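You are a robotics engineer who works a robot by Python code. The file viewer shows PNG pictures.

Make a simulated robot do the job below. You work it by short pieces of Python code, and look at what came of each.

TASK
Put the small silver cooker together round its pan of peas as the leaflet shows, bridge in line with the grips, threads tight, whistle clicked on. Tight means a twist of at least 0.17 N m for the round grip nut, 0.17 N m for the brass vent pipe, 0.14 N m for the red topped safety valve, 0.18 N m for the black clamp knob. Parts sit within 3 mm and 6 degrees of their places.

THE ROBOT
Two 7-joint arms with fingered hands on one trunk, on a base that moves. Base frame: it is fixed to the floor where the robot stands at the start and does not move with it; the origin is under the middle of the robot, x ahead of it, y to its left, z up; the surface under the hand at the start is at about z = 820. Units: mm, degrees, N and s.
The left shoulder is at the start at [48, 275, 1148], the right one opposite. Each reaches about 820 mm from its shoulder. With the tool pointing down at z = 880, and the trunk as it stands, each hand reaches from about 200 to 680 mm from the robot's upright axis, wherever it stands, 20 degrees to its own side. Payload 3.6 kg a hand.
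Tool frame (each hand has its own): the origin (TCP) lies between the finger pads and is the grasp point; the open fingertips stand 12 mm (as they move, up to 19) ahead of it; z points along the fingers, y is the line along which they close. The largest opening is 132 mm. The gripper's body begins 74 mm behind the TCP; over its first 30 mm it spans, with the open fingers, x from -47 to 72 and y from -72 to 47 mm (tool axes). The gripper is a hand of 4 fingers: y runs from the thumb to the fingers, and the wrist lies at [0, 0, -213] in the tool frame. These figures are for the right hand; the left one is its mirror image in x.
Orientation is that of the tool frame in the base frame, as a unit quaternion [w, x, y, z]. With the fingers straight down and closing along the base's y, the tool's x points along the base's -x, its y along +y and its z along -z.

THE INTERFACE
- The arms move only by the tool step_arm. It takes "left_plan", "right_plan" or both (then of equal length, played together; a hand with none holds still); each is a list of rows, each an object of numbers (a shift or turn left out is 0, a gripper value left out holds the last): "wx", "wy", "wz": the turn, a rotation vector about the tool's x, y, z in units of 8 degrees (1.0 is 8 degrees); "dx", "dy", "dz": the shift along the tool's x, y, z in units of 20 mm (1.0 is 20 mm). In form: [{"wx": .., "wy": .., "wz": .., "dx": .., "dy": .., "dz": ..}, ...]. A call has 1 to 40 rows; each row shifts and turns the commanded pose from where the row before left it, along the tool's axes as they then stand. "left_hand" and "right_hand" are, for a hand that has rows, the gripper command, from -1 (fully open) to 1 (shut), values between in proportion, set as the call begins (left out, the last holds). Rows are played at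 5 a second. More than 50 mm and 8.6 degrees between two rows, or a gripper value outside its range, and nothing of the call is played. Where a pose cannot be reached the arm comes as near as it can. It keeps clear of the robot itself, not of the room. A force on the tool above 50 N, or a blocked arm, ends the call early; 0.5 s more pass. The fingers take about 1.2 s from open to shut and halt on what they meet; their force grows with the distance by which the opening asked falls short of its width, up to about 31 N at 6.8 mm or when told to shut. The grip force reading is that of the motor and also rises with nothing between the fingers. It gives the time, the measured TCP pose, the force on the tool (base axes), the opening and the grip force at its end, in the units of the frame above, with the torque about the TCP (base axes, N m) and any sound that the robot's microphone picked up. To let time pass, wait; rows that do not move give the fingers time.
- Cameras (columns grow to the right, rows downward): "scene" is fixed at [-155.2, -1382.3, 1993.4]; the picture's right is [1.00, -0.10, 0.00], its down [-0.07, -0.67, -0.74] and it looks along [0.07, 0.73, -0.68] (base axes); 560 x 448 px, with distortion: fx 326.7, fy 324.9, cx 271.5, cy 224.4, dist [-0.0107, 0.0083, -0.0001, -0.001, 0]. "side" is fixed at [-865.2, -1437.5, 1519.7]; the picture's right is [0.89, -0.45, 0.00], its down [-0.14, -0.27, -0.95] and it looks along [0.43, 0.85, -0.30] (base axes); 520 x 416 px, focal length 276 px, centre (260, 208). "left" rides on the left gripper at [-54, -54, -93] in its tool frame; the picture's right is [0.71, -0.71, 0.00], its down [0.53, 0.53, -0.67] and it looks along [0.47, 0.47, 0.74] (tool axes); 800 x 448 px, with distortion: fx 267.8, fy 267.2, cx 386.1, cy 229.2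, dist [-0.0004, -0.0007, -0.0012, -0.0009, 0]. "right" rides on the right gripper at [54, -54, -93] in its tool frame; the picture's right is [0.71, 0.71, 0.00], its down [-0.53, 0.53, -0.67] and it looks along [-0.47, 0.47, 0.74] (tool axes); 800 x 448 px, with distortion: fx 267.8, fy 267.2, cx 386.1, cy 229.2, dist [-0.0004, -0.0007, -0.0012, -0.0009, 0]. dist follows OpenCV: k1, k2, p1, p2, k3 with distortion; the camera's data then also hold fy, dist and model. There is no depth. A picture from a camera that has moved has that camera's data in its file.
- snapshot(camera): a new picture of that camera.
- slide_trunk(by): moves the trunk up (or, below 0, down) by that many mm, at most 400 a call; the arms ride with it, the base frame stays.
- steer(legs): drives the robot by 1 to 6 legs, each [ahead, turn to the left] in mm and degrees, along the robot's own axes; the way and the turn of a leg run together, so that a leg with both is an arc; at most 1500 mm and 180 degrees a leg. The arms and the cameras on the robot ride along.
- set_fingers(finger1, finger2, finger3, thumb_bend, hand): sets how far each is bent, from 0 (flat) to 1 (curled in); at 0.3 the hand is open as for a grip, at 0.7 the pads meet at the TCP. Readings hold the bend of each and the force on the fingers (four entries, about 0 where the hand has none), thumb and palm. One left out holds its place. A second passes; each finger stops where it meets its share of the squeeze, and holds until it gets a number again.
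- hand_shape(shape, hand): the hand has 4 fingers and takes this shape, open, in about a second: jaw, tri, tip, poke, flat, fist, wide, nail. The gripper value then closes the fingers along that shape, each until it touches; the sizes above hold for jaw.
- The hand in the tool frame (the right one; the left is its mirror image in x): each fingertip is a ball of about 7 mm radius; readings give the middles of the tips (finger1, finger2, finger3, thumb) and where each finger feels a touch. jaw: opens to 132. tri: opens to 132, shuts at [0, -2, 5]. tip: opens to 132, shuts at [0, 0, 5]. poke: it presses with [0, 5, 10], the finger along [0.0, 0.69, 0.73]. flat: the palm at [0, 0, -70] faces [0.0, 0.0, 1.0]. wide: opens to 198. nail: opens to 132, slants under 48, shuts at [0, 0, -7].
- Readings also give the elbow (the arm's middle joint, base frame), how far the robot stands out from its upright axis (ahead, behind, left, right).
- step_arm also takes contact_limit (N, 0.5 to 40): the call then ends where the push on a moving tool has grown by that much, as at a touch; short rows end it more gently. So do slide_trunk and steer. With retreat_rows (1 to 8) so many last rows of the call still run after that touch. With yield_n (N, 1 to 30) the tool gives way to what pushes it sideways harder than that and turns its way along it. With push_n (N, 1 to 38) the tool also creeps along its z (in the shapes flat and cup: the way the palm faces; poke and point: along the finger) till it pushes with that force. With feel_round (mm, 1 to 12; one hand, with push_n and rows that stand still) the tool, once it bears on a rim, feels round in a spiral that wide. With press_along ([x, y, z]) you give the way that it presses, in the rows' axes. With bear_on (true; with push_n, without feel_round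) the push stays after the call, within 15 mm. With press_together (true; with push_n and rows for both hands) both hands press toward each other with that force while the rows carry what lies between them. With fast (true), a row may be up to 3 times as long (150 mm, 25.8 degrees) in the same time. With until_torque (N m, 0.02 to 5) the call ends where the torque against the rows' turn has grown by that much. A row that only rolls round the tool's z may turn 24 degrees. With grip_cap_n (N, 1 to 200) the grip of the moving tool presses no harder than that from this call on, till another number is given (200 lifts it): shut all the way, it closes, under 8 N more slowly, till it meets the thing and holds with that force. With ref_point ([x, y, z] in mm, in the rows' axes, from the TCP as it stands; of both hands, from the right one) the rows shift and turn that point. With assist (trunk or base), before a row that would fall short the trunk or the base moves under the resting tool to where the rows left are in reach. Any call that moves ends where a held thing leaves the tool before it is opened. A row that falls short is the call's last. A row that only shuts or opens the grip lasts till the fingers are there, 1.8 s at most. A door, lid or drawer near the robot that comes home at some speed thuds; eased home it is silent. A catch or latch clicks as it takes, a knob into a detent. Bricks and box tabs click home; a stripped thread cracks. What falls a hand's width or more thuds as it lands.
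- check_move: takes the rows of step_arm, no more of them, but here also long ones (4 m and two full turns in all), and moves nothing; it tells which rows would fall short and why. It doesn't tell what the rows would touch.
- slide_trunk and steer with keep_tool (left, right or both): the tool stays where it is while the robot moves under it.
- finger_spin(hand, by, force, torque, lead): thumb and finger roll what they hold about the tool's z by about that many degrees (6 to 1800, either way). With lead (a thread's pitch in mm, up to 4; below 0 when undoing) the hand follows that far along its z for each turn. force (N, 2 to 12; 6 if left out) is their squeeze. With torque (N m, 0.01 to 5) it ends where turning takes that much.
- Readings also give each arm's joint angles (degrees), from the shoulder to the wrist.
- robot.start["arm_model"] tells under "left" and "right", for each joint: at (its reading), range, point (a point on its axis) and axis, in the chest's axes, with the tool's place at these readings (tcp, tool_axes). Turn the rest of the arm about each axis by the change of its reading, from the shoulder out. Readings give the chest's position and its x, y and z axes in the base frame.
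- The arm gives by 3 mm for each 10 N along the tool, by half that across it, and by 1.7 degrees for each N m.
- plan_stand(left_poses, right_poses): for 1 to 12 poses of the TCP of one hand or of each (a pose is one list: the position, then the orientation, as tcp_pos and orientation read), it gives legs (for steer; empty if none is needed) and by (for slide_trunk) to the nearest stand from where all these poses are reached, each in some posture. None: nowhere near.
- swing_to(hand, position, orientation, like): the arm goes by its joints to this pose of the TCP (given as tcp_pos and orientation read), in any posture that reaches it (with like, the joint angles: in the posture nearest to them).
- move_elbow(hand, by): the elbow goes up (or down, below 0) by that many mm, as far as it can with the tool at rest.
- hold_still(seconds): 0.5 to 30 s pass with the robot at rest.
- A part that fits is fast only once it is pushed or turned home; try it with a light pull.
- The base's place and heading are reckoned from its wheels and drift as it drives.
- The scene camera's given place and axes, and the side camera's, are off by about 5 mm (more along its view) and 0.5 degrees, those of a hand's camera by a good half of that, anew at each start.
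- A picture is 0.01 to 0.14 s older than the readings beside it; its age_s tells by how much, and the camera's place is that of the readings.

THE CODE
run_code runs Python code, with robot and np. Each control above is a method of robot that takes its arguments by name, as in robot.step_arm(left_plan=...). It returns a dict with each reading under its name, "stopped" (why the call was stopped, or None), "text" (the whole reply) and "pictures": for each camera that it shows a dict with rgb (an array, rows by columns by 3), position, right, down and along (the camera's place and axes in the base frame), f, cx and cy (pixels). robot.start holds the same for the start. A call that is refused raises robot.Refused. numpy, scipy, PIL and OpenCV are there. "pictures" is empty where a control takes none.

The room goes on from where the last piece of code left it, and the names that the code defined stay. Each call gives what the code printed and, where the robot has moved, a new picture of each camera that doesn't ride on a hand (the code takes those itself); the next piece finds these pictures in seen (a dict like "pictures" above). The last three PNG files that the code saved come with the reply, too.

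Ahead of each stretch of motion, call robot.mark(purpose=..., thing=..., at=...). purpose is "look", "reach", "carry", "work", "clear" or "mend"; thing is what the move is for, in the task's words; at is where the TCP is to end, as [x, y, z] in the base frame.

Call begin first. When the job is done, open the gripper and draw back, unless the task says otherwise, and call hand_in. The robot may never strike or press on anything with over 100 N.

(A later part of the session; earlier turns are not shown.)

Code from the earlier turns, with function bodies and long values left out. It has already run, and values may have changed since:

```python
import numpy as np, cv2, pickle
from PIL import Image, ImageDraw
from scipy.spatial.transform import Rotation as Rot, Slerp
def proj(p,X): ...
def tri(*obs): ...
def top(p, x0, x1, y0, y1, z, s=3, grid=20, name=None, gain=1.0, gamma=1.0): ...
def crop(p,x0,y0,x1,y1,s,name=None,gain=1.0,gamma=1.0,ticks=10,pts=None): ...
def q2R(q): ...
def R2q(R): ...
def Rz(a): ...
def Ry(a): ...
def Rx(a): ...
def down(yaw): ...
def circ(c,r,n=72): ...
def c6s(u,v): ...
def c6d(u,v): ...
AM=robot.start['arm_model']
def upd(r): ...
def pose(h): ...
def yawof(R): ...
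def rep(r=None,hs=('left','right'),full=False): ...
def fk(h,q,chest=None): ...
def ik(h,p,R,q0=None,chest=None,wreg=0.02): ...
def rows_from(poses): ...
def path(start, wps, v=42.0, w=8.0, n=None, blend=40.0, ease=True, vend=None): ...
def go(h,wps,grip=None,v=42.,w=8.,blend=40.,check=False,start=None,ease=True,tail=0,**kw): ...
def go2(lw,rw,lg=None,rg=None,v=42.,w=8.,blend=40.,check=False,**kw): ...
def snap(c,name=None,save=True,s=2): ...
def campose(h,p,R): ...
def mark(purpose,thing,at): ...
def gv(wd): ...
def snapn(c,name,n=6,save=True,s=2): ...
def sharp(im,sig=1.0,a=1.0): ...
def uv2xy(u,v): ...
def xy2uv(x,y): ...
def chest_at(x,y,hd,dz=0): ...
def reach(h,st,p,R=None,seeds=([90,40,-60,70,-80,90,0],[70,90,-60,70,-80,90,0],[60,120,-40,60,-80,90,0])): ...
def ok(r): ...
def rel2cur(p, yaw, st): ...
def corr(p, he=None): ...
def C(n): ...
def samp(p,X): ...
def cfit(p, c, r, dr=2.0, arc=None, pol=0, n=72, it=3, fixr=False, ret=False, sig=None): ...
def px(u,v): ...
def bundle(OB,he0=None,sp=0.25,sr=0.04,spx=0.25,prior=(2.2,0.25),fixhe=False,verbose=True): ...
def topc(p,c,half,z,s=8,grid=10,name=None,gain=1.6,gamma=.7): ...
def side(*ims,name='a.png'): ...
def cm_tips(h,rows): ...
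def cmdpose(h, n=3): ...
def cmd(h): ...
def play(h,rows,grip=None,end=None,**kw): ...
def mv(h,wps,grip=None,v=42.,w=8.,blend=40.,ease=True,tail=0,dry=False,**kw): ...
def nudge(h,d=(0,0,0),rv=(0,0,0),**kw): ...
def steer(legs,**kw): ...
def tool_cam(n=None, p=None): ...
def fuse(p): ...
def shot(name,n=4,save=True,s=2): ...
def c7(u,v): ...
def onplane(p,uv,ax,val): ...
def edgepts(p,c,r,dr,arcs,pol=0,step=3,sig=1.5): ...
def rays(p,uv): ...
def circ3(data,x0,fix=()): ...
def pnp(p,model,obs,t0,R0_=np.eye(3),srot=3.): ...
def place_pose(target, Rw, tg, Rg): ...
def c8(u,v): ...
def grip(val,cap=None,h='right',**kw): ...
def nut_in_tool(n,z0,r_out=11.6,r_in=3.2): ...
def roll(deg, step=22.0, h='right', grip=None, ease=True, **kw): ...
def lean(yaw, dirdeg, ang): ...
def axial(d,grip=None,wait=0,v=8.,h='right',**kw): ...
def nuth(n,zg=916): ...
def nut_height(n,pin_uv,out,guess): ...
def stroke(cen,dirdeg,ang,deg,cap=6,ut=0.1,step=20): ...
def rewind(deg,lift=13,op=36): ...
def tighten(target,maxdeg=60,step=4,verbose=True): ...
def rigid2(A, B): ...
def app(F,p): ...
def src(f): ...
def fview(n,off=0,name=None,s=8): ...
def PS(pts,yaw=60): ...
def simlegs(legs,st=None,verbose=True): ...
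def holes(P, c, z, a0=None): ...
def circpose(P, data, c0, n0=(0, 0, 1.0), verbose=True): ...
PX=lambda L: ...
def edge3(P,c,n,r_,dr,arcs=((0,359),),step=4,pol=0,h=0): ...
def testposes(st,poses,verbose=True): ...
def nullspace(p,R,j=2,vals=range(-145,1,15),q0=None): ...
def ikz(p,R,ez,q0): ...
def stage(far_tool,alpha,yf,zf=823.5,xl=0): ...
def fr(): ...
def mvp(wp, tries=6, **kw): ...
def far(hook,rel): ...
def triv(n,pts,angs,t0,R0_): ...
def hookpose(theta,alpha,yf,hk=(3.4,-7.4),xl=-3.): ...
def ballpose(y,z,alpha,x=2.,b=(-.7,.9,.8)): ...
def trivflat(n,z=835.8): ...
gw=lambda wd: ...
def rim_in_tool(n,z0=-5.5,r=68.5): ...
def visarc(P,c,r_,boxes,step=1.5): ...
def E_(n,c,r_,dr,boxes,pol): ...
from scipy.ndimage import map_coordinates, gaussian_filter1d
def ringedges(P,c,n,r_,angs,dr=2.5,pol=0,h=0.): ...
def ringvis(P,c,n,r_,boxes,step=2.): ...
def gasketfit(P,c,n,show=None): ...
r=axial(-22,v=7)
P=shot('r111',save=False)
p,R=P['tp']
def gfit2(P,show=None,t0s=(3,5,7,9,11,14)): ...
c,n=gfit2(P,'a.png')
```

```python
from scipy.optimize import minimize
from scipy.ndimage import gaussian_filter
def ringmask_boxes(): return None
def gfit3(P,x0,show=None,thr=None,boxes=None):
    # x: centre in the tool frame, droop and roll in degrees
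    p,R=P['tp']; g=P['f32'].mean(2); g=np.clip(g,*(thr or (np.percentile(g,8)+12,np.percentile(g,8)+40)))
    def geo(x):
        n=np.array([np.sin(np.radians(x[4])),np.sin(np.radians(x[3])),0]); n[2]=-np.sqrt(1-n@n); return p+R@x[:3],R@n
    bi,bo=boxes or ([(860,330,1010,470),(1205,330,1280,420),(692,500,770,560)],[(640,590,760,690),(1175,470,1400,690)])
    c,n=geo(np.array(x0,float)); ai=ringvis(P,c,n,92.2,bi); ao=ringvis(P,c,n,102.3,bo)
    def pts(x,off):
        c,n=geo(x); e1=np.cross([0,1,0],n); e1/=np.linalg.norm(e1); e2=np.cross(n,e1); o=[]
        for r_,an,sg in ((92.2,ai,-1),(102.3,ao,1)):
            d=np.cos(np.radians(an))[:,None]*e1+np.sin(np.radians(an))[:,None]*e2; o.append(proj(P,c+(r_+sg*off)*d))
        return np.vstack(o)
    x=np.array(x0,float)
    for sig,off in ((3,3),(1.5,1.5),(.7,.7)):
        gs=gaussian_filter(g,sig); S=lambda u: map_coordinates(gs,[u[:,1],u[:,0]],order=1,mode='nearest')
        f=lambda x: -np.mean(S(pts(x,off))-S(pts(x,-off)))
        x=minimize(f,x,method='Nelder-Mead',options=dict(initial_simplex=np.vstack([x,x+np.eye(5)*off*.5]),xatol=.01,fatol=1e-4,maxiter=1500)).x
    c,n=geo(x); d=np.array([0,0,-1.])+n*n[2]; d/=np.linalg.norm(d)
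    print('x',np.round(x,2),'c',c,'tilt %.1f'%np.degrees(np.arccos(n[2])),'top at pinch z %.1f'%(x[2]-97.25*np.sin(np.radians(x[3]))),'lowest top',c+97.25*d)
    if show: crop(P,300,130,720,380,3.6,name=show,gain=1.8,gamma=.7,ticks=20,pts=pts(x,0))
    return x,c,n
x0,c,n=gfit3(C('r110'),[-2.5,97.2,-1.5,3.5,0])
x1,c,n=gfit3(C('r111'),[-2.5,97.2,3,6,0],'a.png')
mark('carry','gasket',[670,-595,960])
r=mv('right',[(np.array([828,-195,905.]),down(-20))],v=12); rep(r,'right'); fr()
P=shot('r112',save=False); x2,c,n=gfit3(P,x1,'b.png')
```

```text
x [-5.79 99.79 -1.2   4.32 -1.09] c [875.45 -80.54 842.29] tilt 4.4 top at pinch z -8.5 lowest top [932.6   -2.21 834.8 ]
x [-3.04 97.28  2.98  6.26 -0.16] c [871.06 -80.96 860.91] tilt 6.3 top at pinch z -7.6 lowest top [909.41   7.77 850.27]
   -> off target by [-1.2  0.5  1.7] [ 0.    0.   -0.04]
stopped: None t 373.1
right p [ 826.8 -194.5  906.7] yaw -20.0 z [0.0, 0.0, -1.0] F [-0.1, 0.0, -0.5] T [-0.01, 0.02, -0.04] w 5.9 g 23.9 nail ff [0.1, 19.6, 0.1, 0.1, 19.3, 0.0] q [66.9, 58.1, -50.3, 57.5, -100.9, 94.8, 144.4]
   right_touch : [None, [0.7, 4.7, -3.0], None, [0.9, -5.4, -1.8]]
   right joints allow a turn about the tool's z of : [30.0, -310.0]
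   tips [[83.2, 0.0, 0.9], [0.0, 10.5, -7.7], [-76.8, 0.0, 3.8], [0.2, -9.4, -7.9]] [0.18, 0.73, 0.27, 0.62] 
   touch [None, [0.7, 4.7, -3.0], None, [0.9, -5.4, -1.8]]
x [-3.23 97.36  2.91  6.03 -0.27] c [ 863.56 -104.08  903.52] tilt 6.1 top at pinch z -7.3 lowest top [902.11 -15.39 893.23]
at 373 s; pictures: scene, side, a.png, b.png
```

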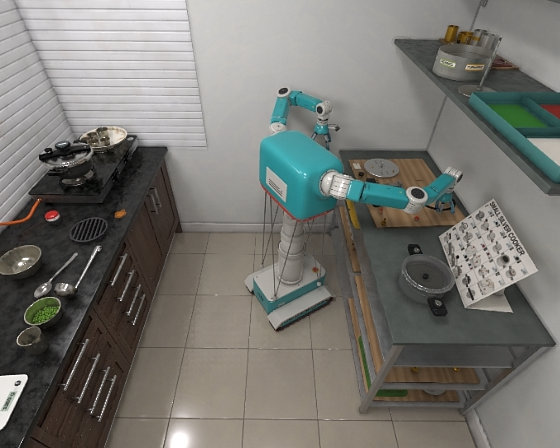

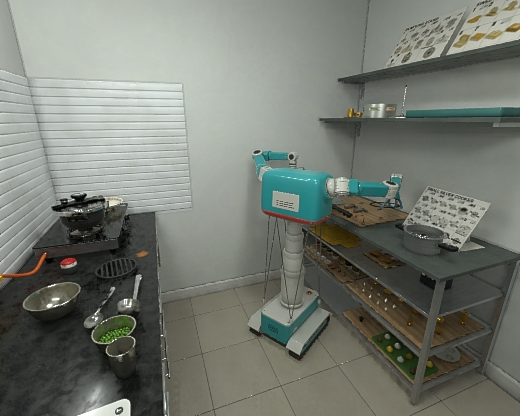

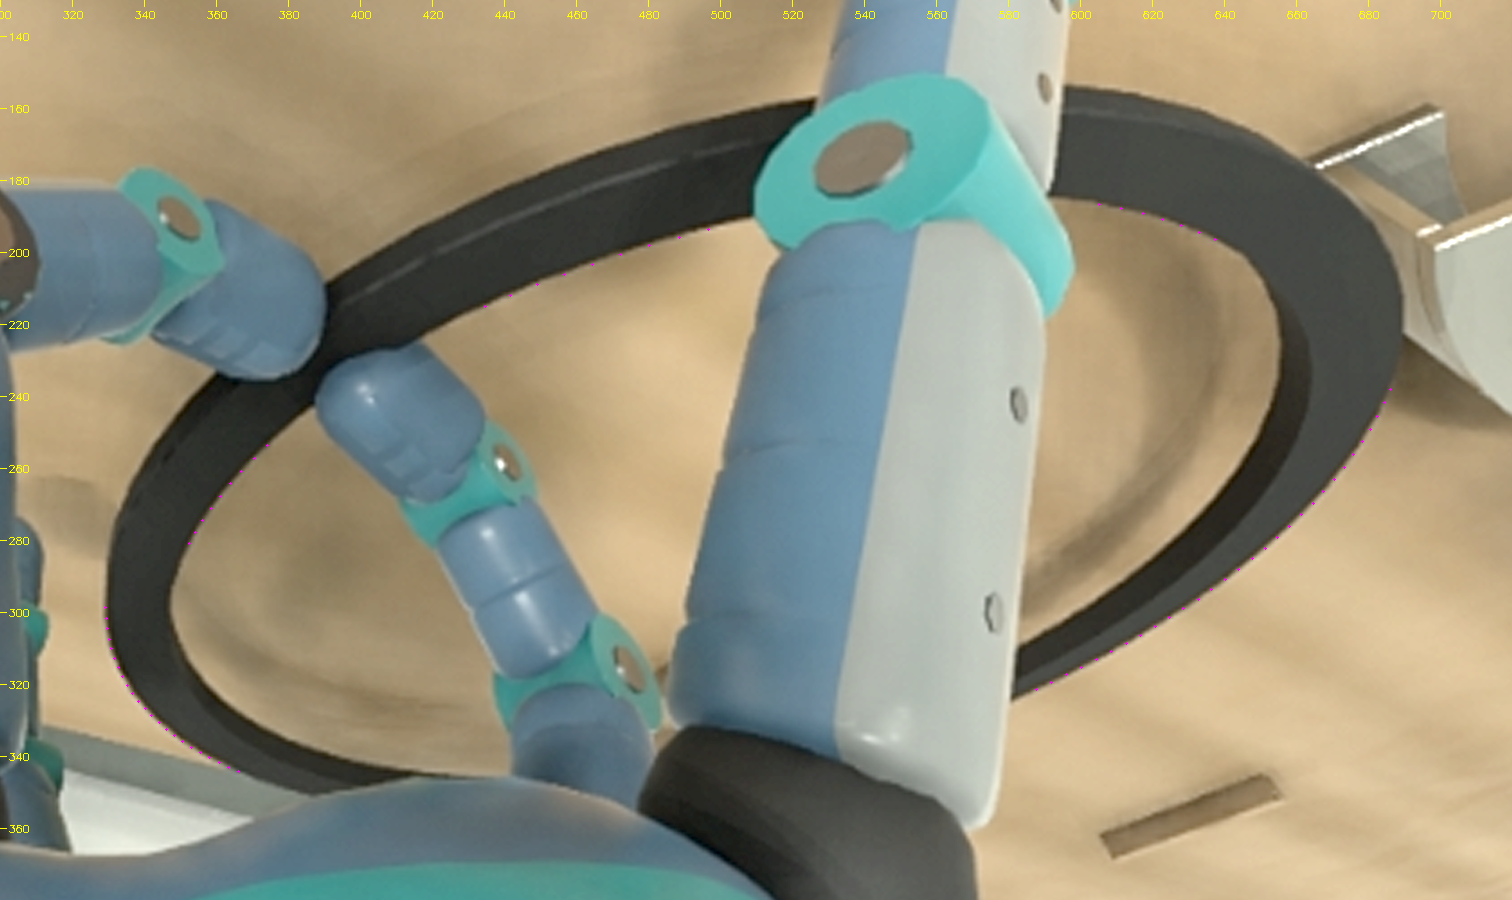

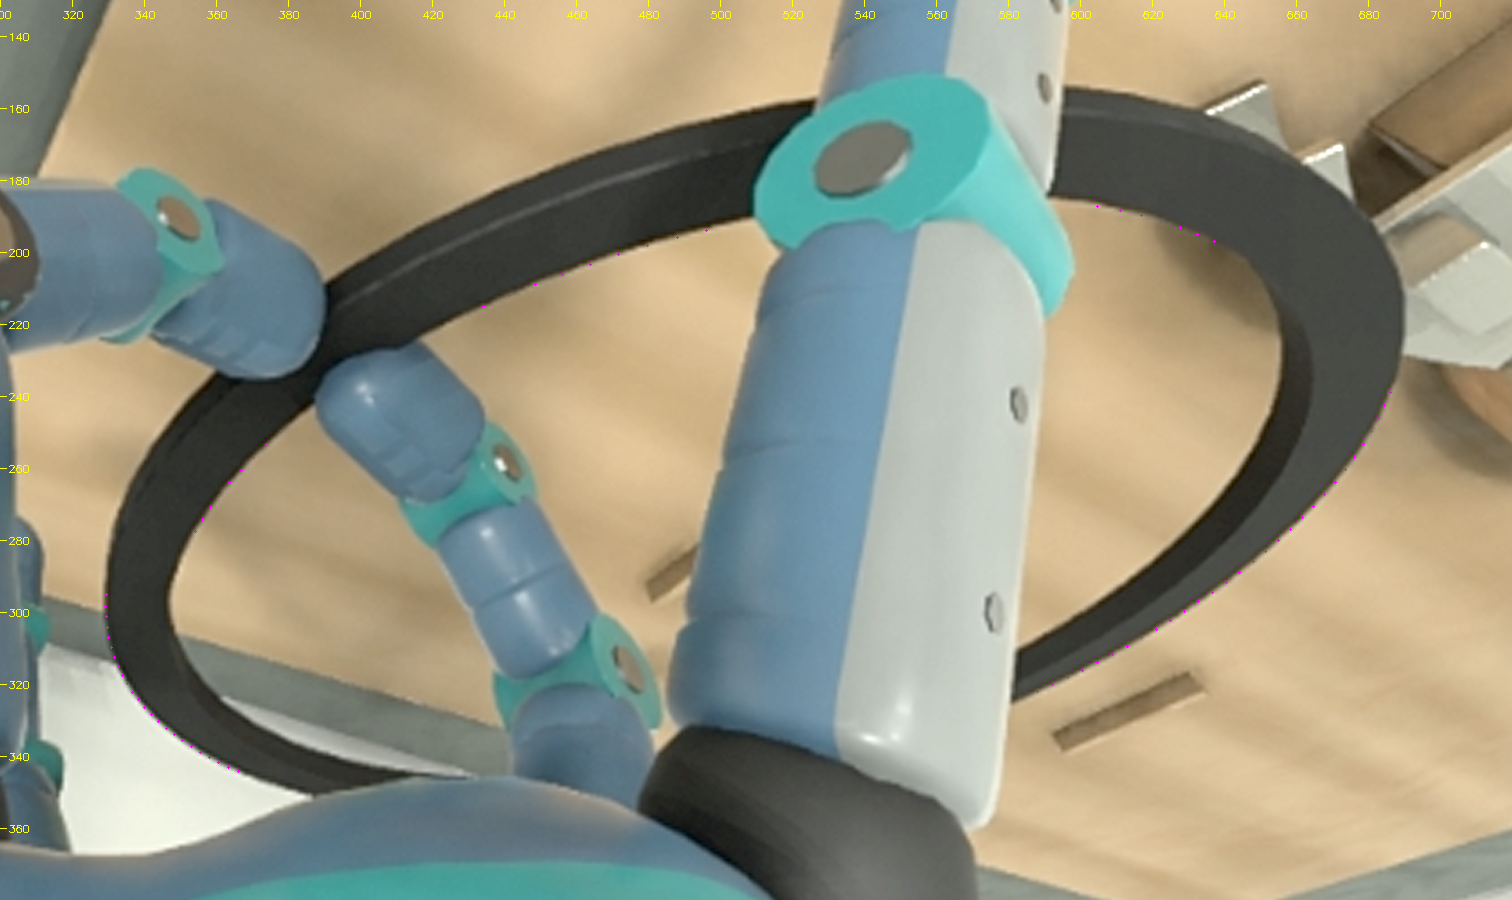

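```python
XG=np.array([-3.1,97.3,2.95,6.1,-0.2])
def ringpose(yaw,cen,tilt=1.0,x=None):
    x=XG if x is None else x
    R=down(yaw)@Rot.from_rotvec(np.radians([-(x[3]-tilt),0,0])).as_matrix()
    n=np.array([np.sin(np.radians(x[4])),np.sin(np.radians(x[3])),0]); n[2]=-np.sqrt(1-n@n)
    return np.array(cen,float)-R@x[:3],R,R@n
for yaw in (-60,-40,-20,0,20,60,90):
    p,R,n=ringpose(yaw,[574.5,-594.5,933]); q,e1,e2=ik('right',p,R,q0=np.array([20,60,-50,60,-90,90,80-yaw])); print(yaw,p,n,q.round(),round(e1,1),round(e2,1))
print(AM['right']['range'])
```

```text
-60 [ 488.79 -640.4   927.29] [0.02 0.01 1.  ] [ -43.   57.   68.   94. -105.  109.  137.] 0.0 0.0
-40 [ 509.66 -666.95  927.29] [0.01 0.01 1.  ] [ -42.   64.   65.   82. -104.  106.  112.] 0.0 0.0
-20 [ 538.35 -684.76  927.29] [0.01 0.02 1.  ] [ -39.   71.   59.   69. -102.  104.   88.] 0.0 0.0
0 [ 571.4  -691.68  927.29] [0.   0.02 1.  ] [-33.  80.  47.  57. -97. 100.  65.] 0.0 0.0
20 [ 604.82 -686.88  927.29] [-0.    0.02  1.  ] [-26.  90.  26.  47. -84.  94.  43.] 0.0 0.0
60 [ 657.11 -645.77  927.29] [-0.01  0.01  1.  ] [ 13. 102. -37.  47. -62.  85.   7.] 0.0 0.0
90 [ 671.68 -597.6   927.29] [-0.02  0.    1.  ] [ 18. 105. -41.  60. -64.  81. -11.] 0.0 0.0
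[[-66.0, 170.0], [-23.0, 147.0], [-147.0, 147.0], [2.0, 144.0], [-164.0, 164.0], [-115.0, 115.0], [-172.0, 172.0]]
at 373 s; pictures: none, as the robot has not moved
```

```python
for yaw in (-40,-20,0,20,45):
    p,R,n=ringpose(yaw,[574.5,-594.5,932])
    wp=[(np.array([790,-220,955.]),down(-20)),(np.array([670,-400,975.]),ringpose((yaw-20)/2,[0,0,0])[1]),(p+[0,0,40],R),(p,R)]
    print(yaw); mv('right',wp,v=30,dry=True)
```

```text
-40
23 rows every row is in reach
right fingertips at the last pose, as now bent (base frame): [[446.0, -613.0, 925.0], [516.0, -660.0, 934.0], [568.0, -715.0, 922.0], [503.0, -674.0, 934.0]]
-20
23 rows every row is in reach
right fingertips at the last pose, as now bent (base frame): [[461.0, -656.0, 925.0], [542.0, -676.0, 934.0], [610.0, -710.0, 922.0], [535.0, -694.0, 934.0]]
0
22 rows every row is in reach
right fingertips at the last pose, as now bent (base frame): [[489.0, -692.0, 925.0], [572.0, -683.0, 934.0], [648.0, -691.0, 922.0], [572.0, -702.0, 934.0]]
20
22 rows every row is in reach
right fingertips at the last pose, as now bent (base frame): [[527.0, -715.0, 925.0], [602.0, -678.0, 934.0], [676.0, -661.0, 922.0], [608.0, -696.0, 933.0]]
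45
21 rows every row is in reach
right fingertips at the last pose, as now bent (base frame): [[583.0, -724.0, 925.0], [635.0, -659.0, 934.0], [695.0, -611.0, 922.0], [648.0, -672.0, 933.0]]
at 373 s; pictures: scene, side
```

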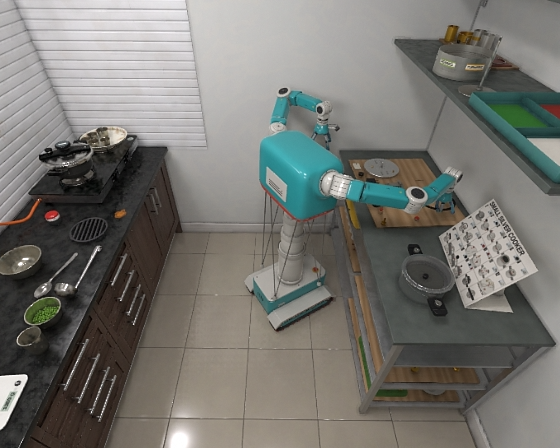

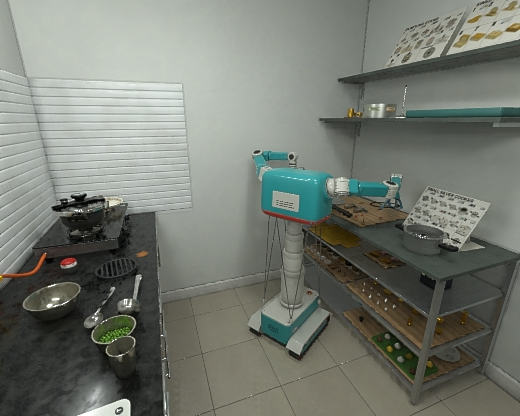

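```python
yaw=-10
p,R,n=ringpose(yaw,[574.5,-594.5,932])
mark('carry','gasket',list(p))
wp=[(np.array([790,-220,955.]),down(-20)),(np.array([670,-400,975.]),ringpose(-15,[0,0,0])[1]),(p+[0,0,35],R)]
r=mv('right',wp,v=28); rep(r,'right'); fr()
P=shot('r113'); x3,c,n=gfit3(P,XG,'a.png')
```

```text
-> off target by [-0.57  0.16 -0.39] [-0.13  0.22  0.13]
stopped: None t 378.5
right p [ 554.  -689.5  960.9] yaw -9.9 z [0.011, 0.085, -0.996] F [-0.7, -0.2, -1.1] T [-0.06, 0.02, 0.03] w 5.2 g 23.6 nail ff [0.0, 19.4, 0.0, 0.1, 19.0, 0.1] q [31.9, 123.8, -89.2, 63.6, -27.2, 69.3, 56.4]
   right_touch : [None, [0.7, 4.5, -1.6], None, [2.0, -4.9, -2.5]]
   right joints allow a turn about the tool's z of : [120.0, -240.0]
   tips [[83.2, 0.0, 0.9], [-0.7, 8.7, -7.3], [-76.8, 0.0, 3.8], [0.1, -8.9, -6.9]] [0.18, 0.74, 0.27, 0.62] 
   touch [None, [0.7, 4.5, -1.6], None, [2.0, -4.9, -2.5]]
x [-3.82 96.39  7.02  7.71 -5.37] c [ 574.4  -595.15  962.23] tilt 6.2 top at pinch z -6.0 lowest top [ 667.01 -567.35  951.76]
at 379 s; pictures: scene, side, r113.png, a.png
```

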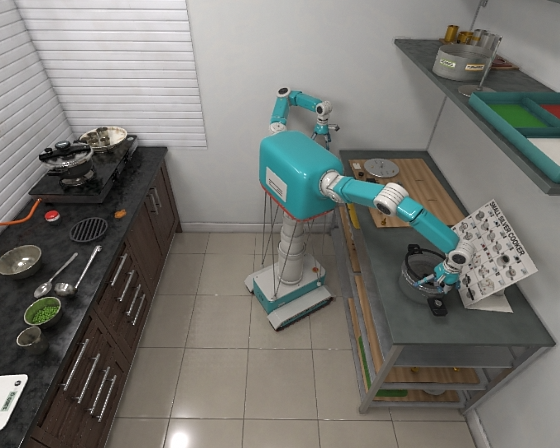

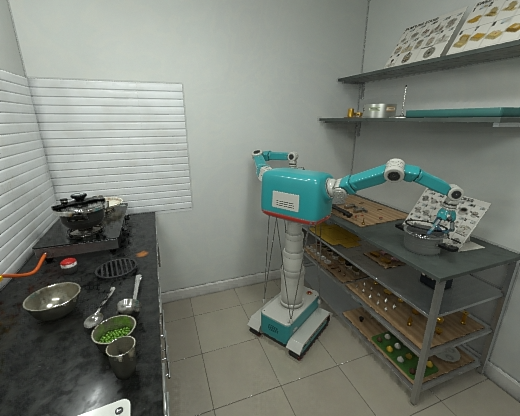

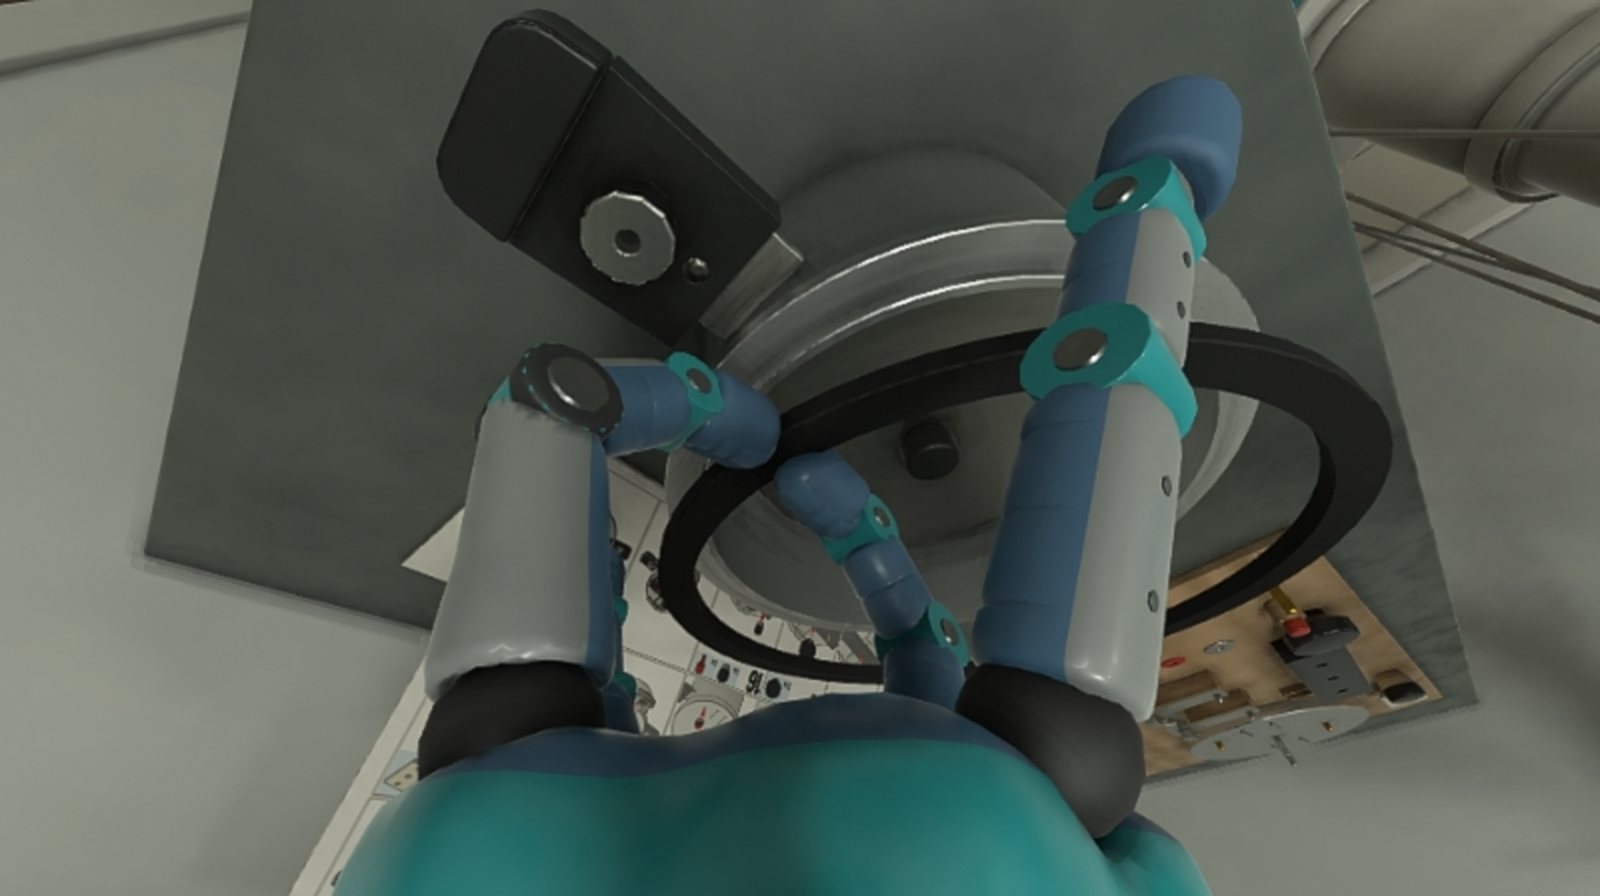

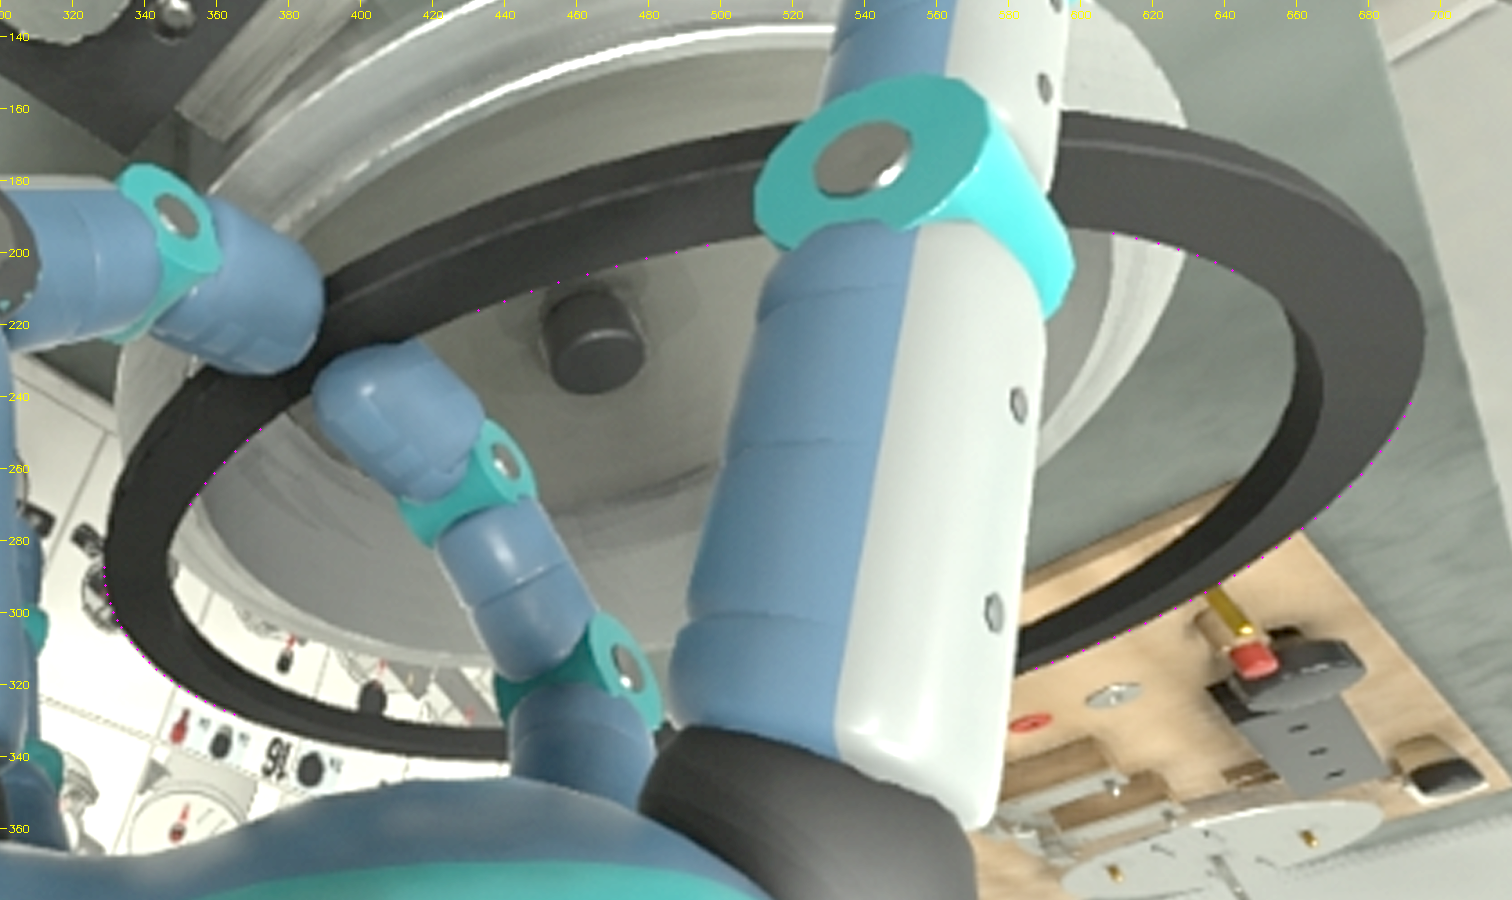

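```python
P=C('r113')
c0=np.array([574.5,-594.5,925.])
a=visarc(P,c0,103.4,[(800,200,1060,310),(1205,250,1265,322),(1180,400,1262,520),(735,600,870,640),(660,455,690,500)]); print(a)
f=cfit(P,c0,103.4,dr=3,arc=a,fixr=True); print(f)
f2=cfit(P,c0,103.4,dr=3,arc=a,fixr=False); print(f2)
im=topc(P,f['c'],115,929,s=5,grid=20,gain=1.3,gamma=.9)
cc=f['c']
for r_,col in ((88.5,(255,0,255)),(91,(0,255,0))):
    for t in np.radians(np.arange(0,360,4)):
        cv2.circle(im,(int(round((115-r_*np.sin(t))*5)),int(round((115-r_*np.cos(t))*5))),1,col,-1)
Image.fromarray(im).save('a.png')
an=np.radians(np.arange(0,360,3)); pts=np.vstack([proj(P,np.r_[cc[:2],z]+r_*np.stack([np.cos(an),np.sin(an),0*an],1)) for r_,z in ((103.4,925),(88.5,929))])
crop(P,320,90,650,330,4.6,name='b.png',gain=1.3,ticks=20,pts=pts)
```

```text
[  0.    1.5   3.    4.5   6.    7.5   9.   10.5  12.   13.5  15.   16.5  18.   19.5  21.   22.5  24.   25.5 115.5 117.  118.5 120.  121.5 123.  124.5 126.
 127.5 129.  130.5 132.  133.5 135.  136.5 138.  139.5 141.  142.5 144.  145.5 147.  148.5 150.  172.5 174.  175.5 177.  178.5 180.  181.5 183.  184.5 186.
 187.5 213.  214.5 216.  217.5 219.  220.5 222.  223.5 225.  226.5 228.  229.5 231.  232.5 234.  235.5 237.  238.5 240.  241.5 243.  244.5 246.  247.5 249.
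 288.  289.5 291.  292.5 294.  295.5 297.  298.5 343.5 345.  346.5 348.  349.5 351.  352.5 354.  355.5 357.  358.5]
{'c': array([ 573.73, -595.87,  925.  ]), 'r': 103.4, 'med': 0.09591306228431762, 'n': 82, 'uv': array([471.84, 250.4 ])}
{'c': array([ 573.57, -595.88,  925.  ]), 'r': 103.25611480764859, 'med': 0.09123983769915611, 'n': 80, 'uv': array([471.98, 250.28])}
at 379 s; pictures: a.png, b.png
```

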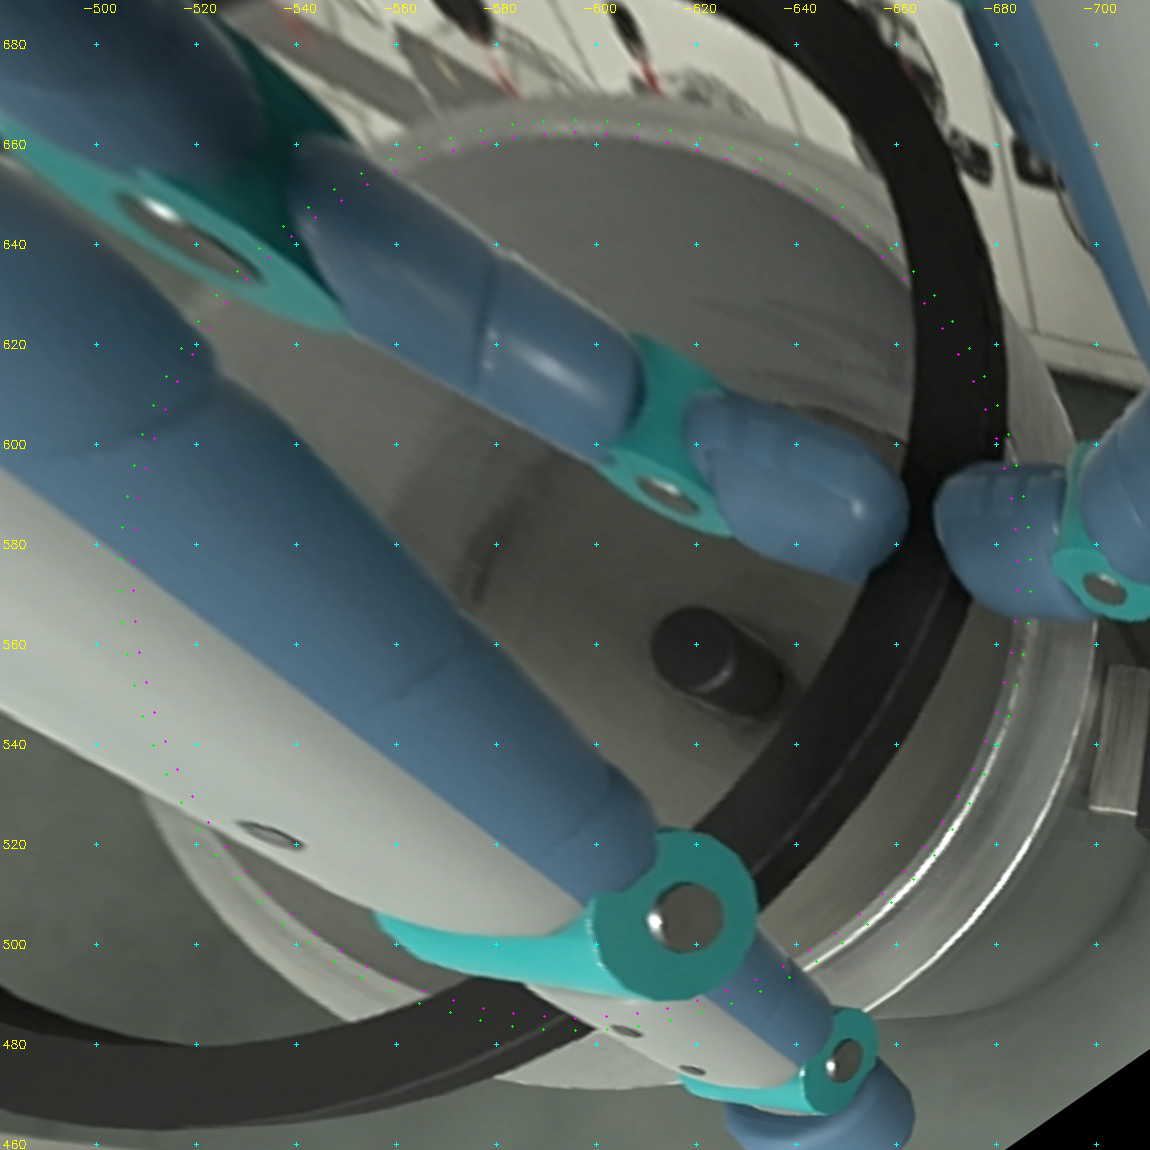

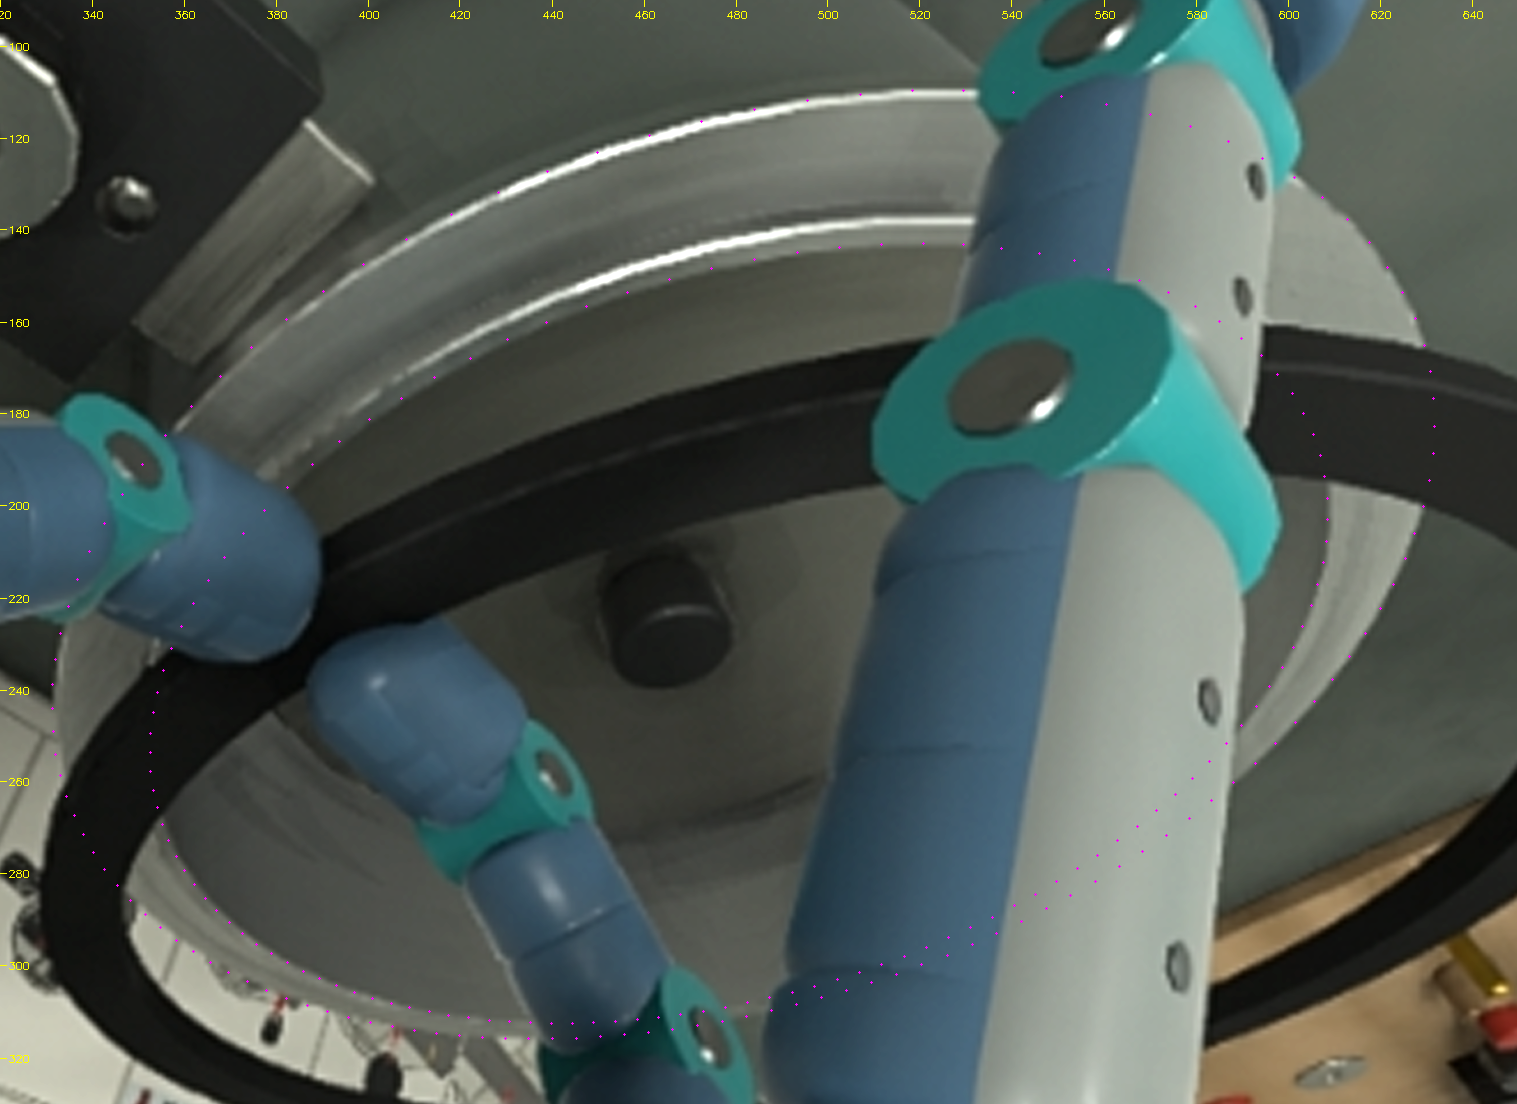

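```python
def ntool(x):
    n=np.array([np.sin(np.radians(x[4])),np.sin(np.radians(x[3])),0]); n[2]=-np.sqrt(1-n@n); return n
def align(P,ct,nt,cw,nw,h='right'):
    # new commanded pose that brings the held point ct / axis nt (tool frame) to cw / nw, allowing for the offset between command and picture pose
    p,R=P['tp']; pc,Rc=cmd(h); n=R@nt; nw=np.array(nw,float)/np.linalg.norm(nw)
    ax=np.cross(n,nw); dR=Rot.from_rotvec(ax/max(np.linalg.norm(ax),1e-9)*np.arcsin(min(1,np.linalg.norm(ax)))).as_matrix()
    pn=np.array(cw,float)-dR@R@ct
    return pn+(pc-p),dR@Rc
PC=np.array([573.7,-595.9])
yd=down(-10)[:,1]; nw=np.array([0,0,1.])+np.radians(1.)*yd
p,R=align(P,x3[:3],ntool(x3),np.r_[PC,944.],nw); print(p,R[:,2],cmd('right')[0],P['tp'][0])
r=mv('right',[(p,R)],v=8,w=2.5); rep(r,'right'); fr()
P=shot('r114'); x4,c,n=gfit3(P,x3,'a.png')
a=visarc(P,np.r_[PC,925],103.4,[(790,230,1030,380),(1205,270,1330,325)]); print(cfit(P,np.r_[PC,925],103.4,dr=2.5,arc=a,fixr=True))
```

```text
[ 554.33 -690.41  939.74] [ 0.11  0.1  -0.99] [ 554.57 -689.66  961.29] [ 554.15 -689.71  960.86]
   -> off target by [-0.63 -0.59  1.56] [-0.16  0.25  0.11]
stopped: None t 379.7
right p [ 553.7 -691.   941.3] yaw -9.5 z [0.11, 0.099, -0.989] F [0.0, 0.2, -2.0] T [-0.02, 0.01, 0.01] w 5.2 g 23.7 nail ff [0.0, 19.4, 0.1, 0.1, 19.0, 0.1] q [34.1, 124.5, -95.9, 67.5, -19.5, 61.2, 50.8]
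   right_touch : [None, [0.7, 4.7, -2.1], None, [1.7, -4.7, -1.8]]
   right joints allow a turn about the tool's z of : [130.0, -230.0]
   tips [[83.2, 0.0, 0.9], [-0.7, 8.7, -7.3], [-76.8, 0.0, 3.8], [0.1, -8.9, -6.9]] [0.18, 0.74, 0.27, 0.62] 
   touch [None, [0.7, 4.7, -2.1], None, [1.7, -4.7, -1.8]]
x [-3.89 96.67  7.27  7.7  -5.39] c [ 574.38 -595.15  944.63] tilt 1.1 top at pinch z -5.7 lowest top [ 598.06 -500.84  942.85]
{'c': array([ 572.51, -595.98,  925.  ]), 'r': 103.4, 'med': 0.040934381843129586, 'n': 33, 'uv': array([482.25, 267.37])}
at 380 s; pictures: scene, side, r114.png, a.png
```

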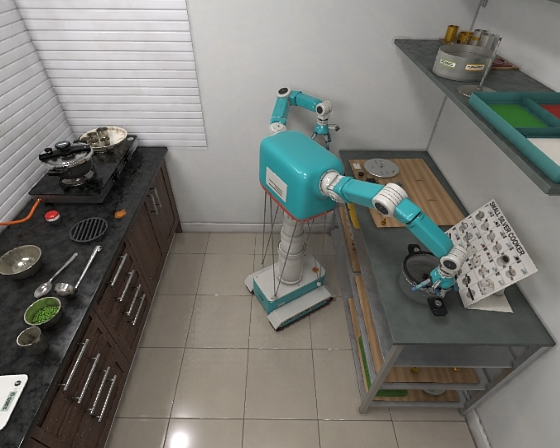

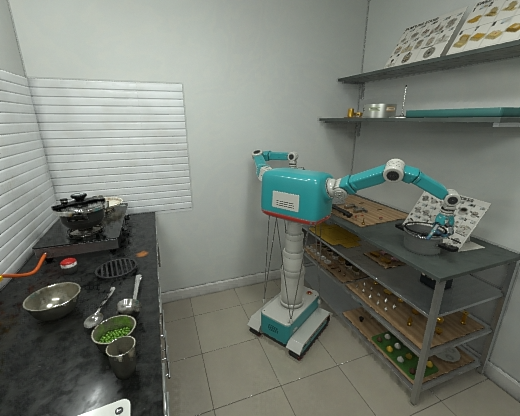

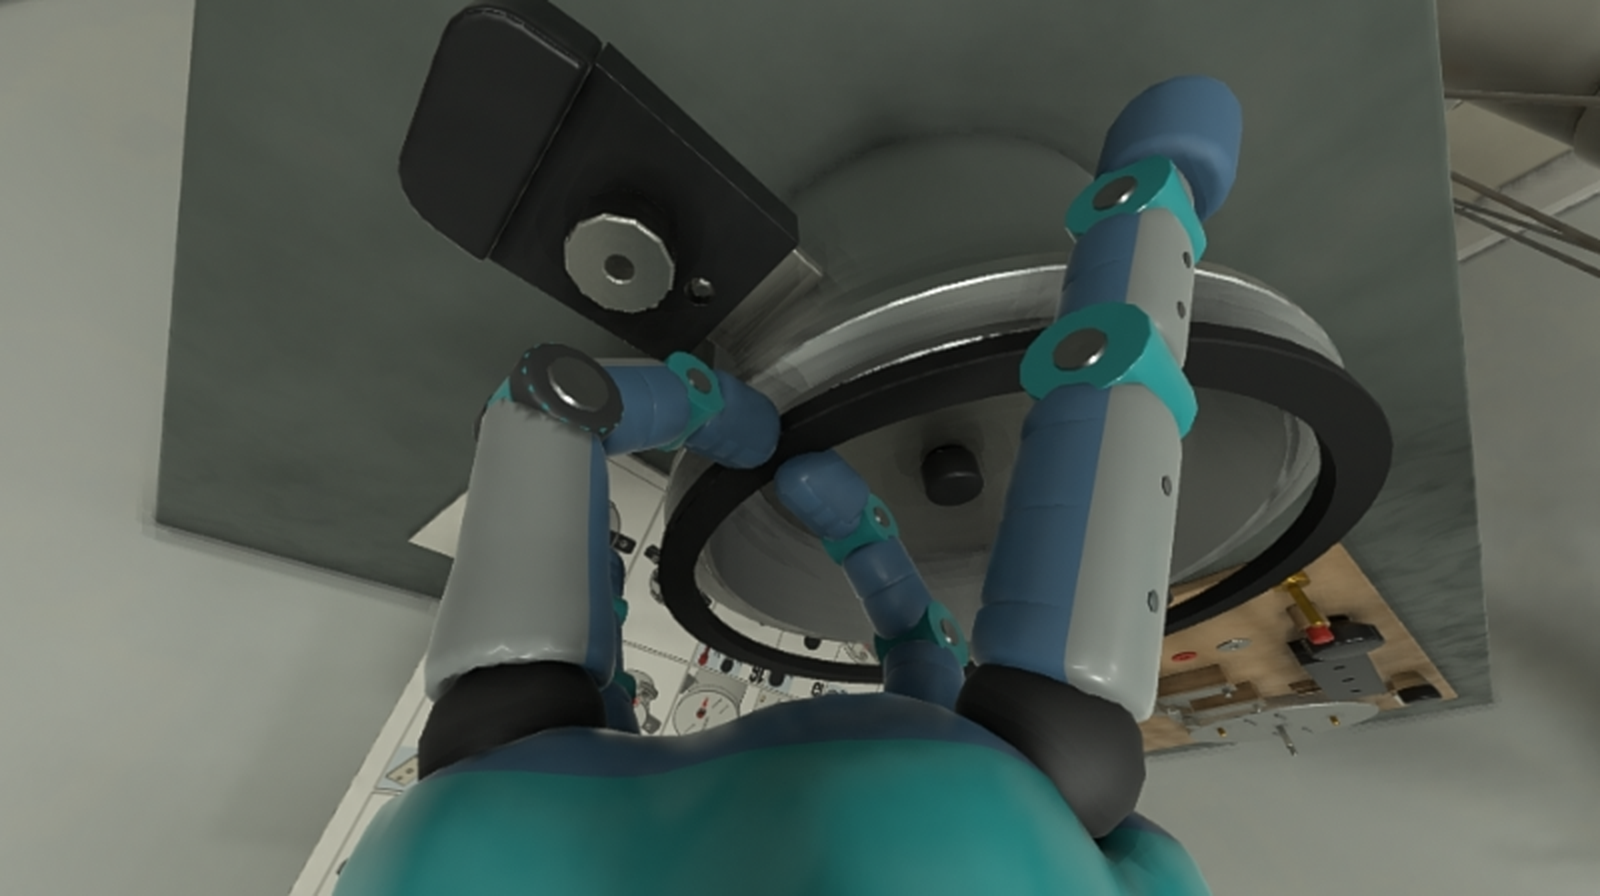

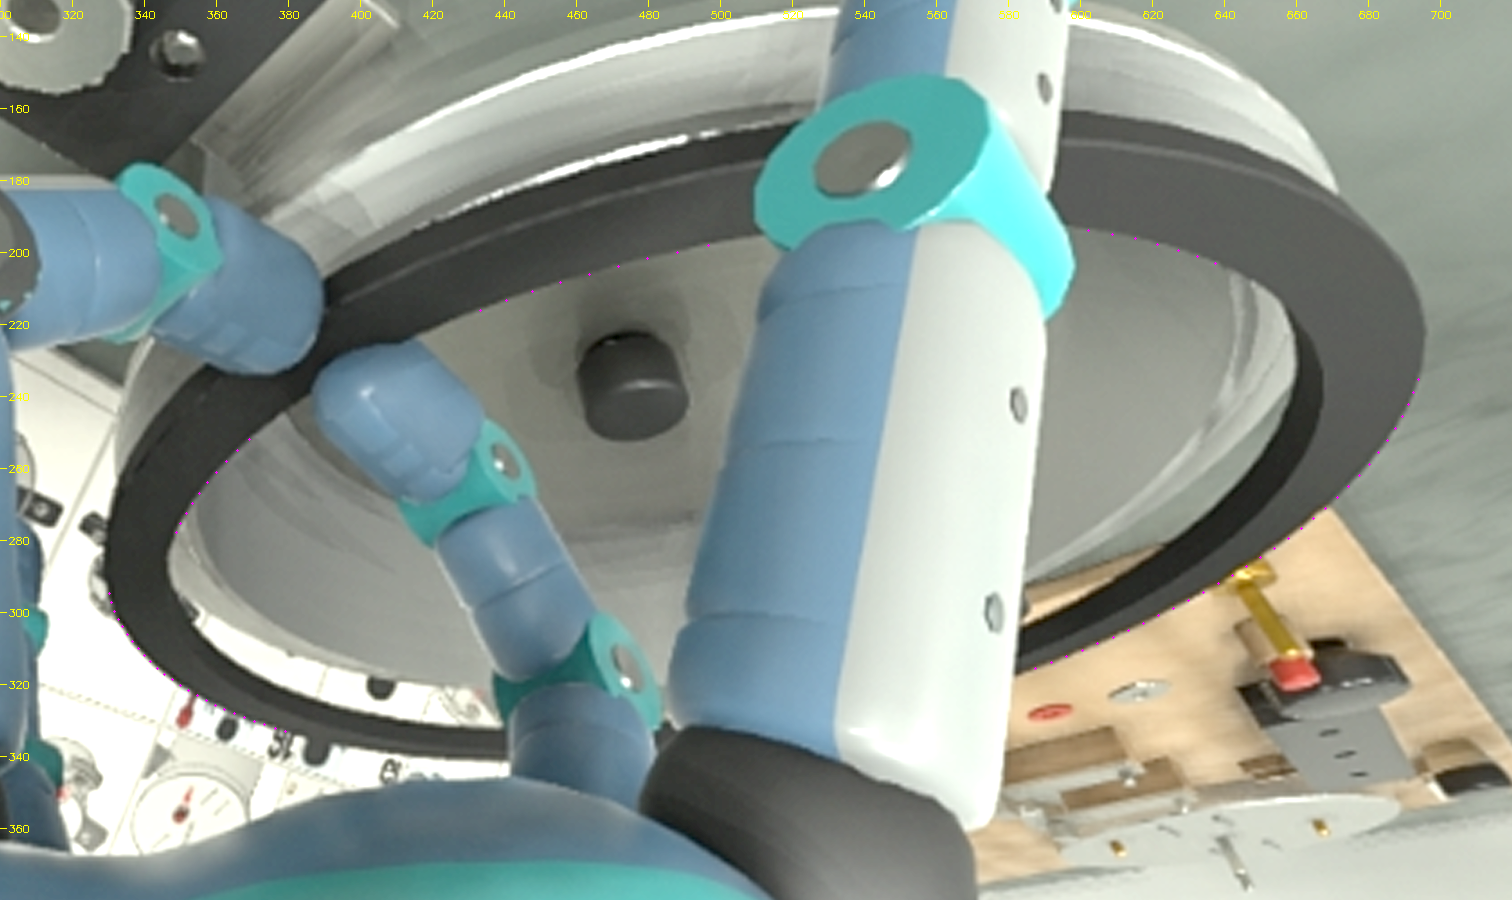

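```python
P=C('r114')
a=visarc(P,np.r_[PC,925],103.4,[(790,230,1030,380),(1205,270,1330,325),(660,455,690,495),(1200,490,1290,570),(730,610,860,650)]); 
print(cfit(P,np.r_[PC,925],103.4,dr=2.5,arc=a,fixr=True)); print(cfit(P,np.r_[PC,925],103.4,dr=2.5,arc=a,fixr=False))
an=np.radians(np.arange(0,360,2)); 
def circ(P,c,r_,z,step=2):
    an=np.radians(np.arange(0,360,step)); return proj(P,np.r_[c[:2],z]+r_*np.stack([np.cos(an),np.sin(an),0*an],1))
cc=np.array([573.5,-595.6]); pts=np.vstack([circ(P,cc,103.4,925),circ(P,cc,88.5,929),circ(P,cc,91,929)])
crop(P,320,110,700,350,4.2,name='b.png',gain=1.3,ticks=20,pts=pts)
```

```text
{'c': array([ 572.55, -595.95,  925.  ]), 'r': 103.4, 'med': 0.17306095555382228, 'n': 83, 'uv': array([482.23, 267.41])}
{'c': array([ 572.67, -595.76,  925.  ]), 'r': 103.62699561050252, 'med': 0.10052964752750881, 'n': 83, 'uv': array([482.27, 267.56])}
at 380 s; pictures: b.png
```

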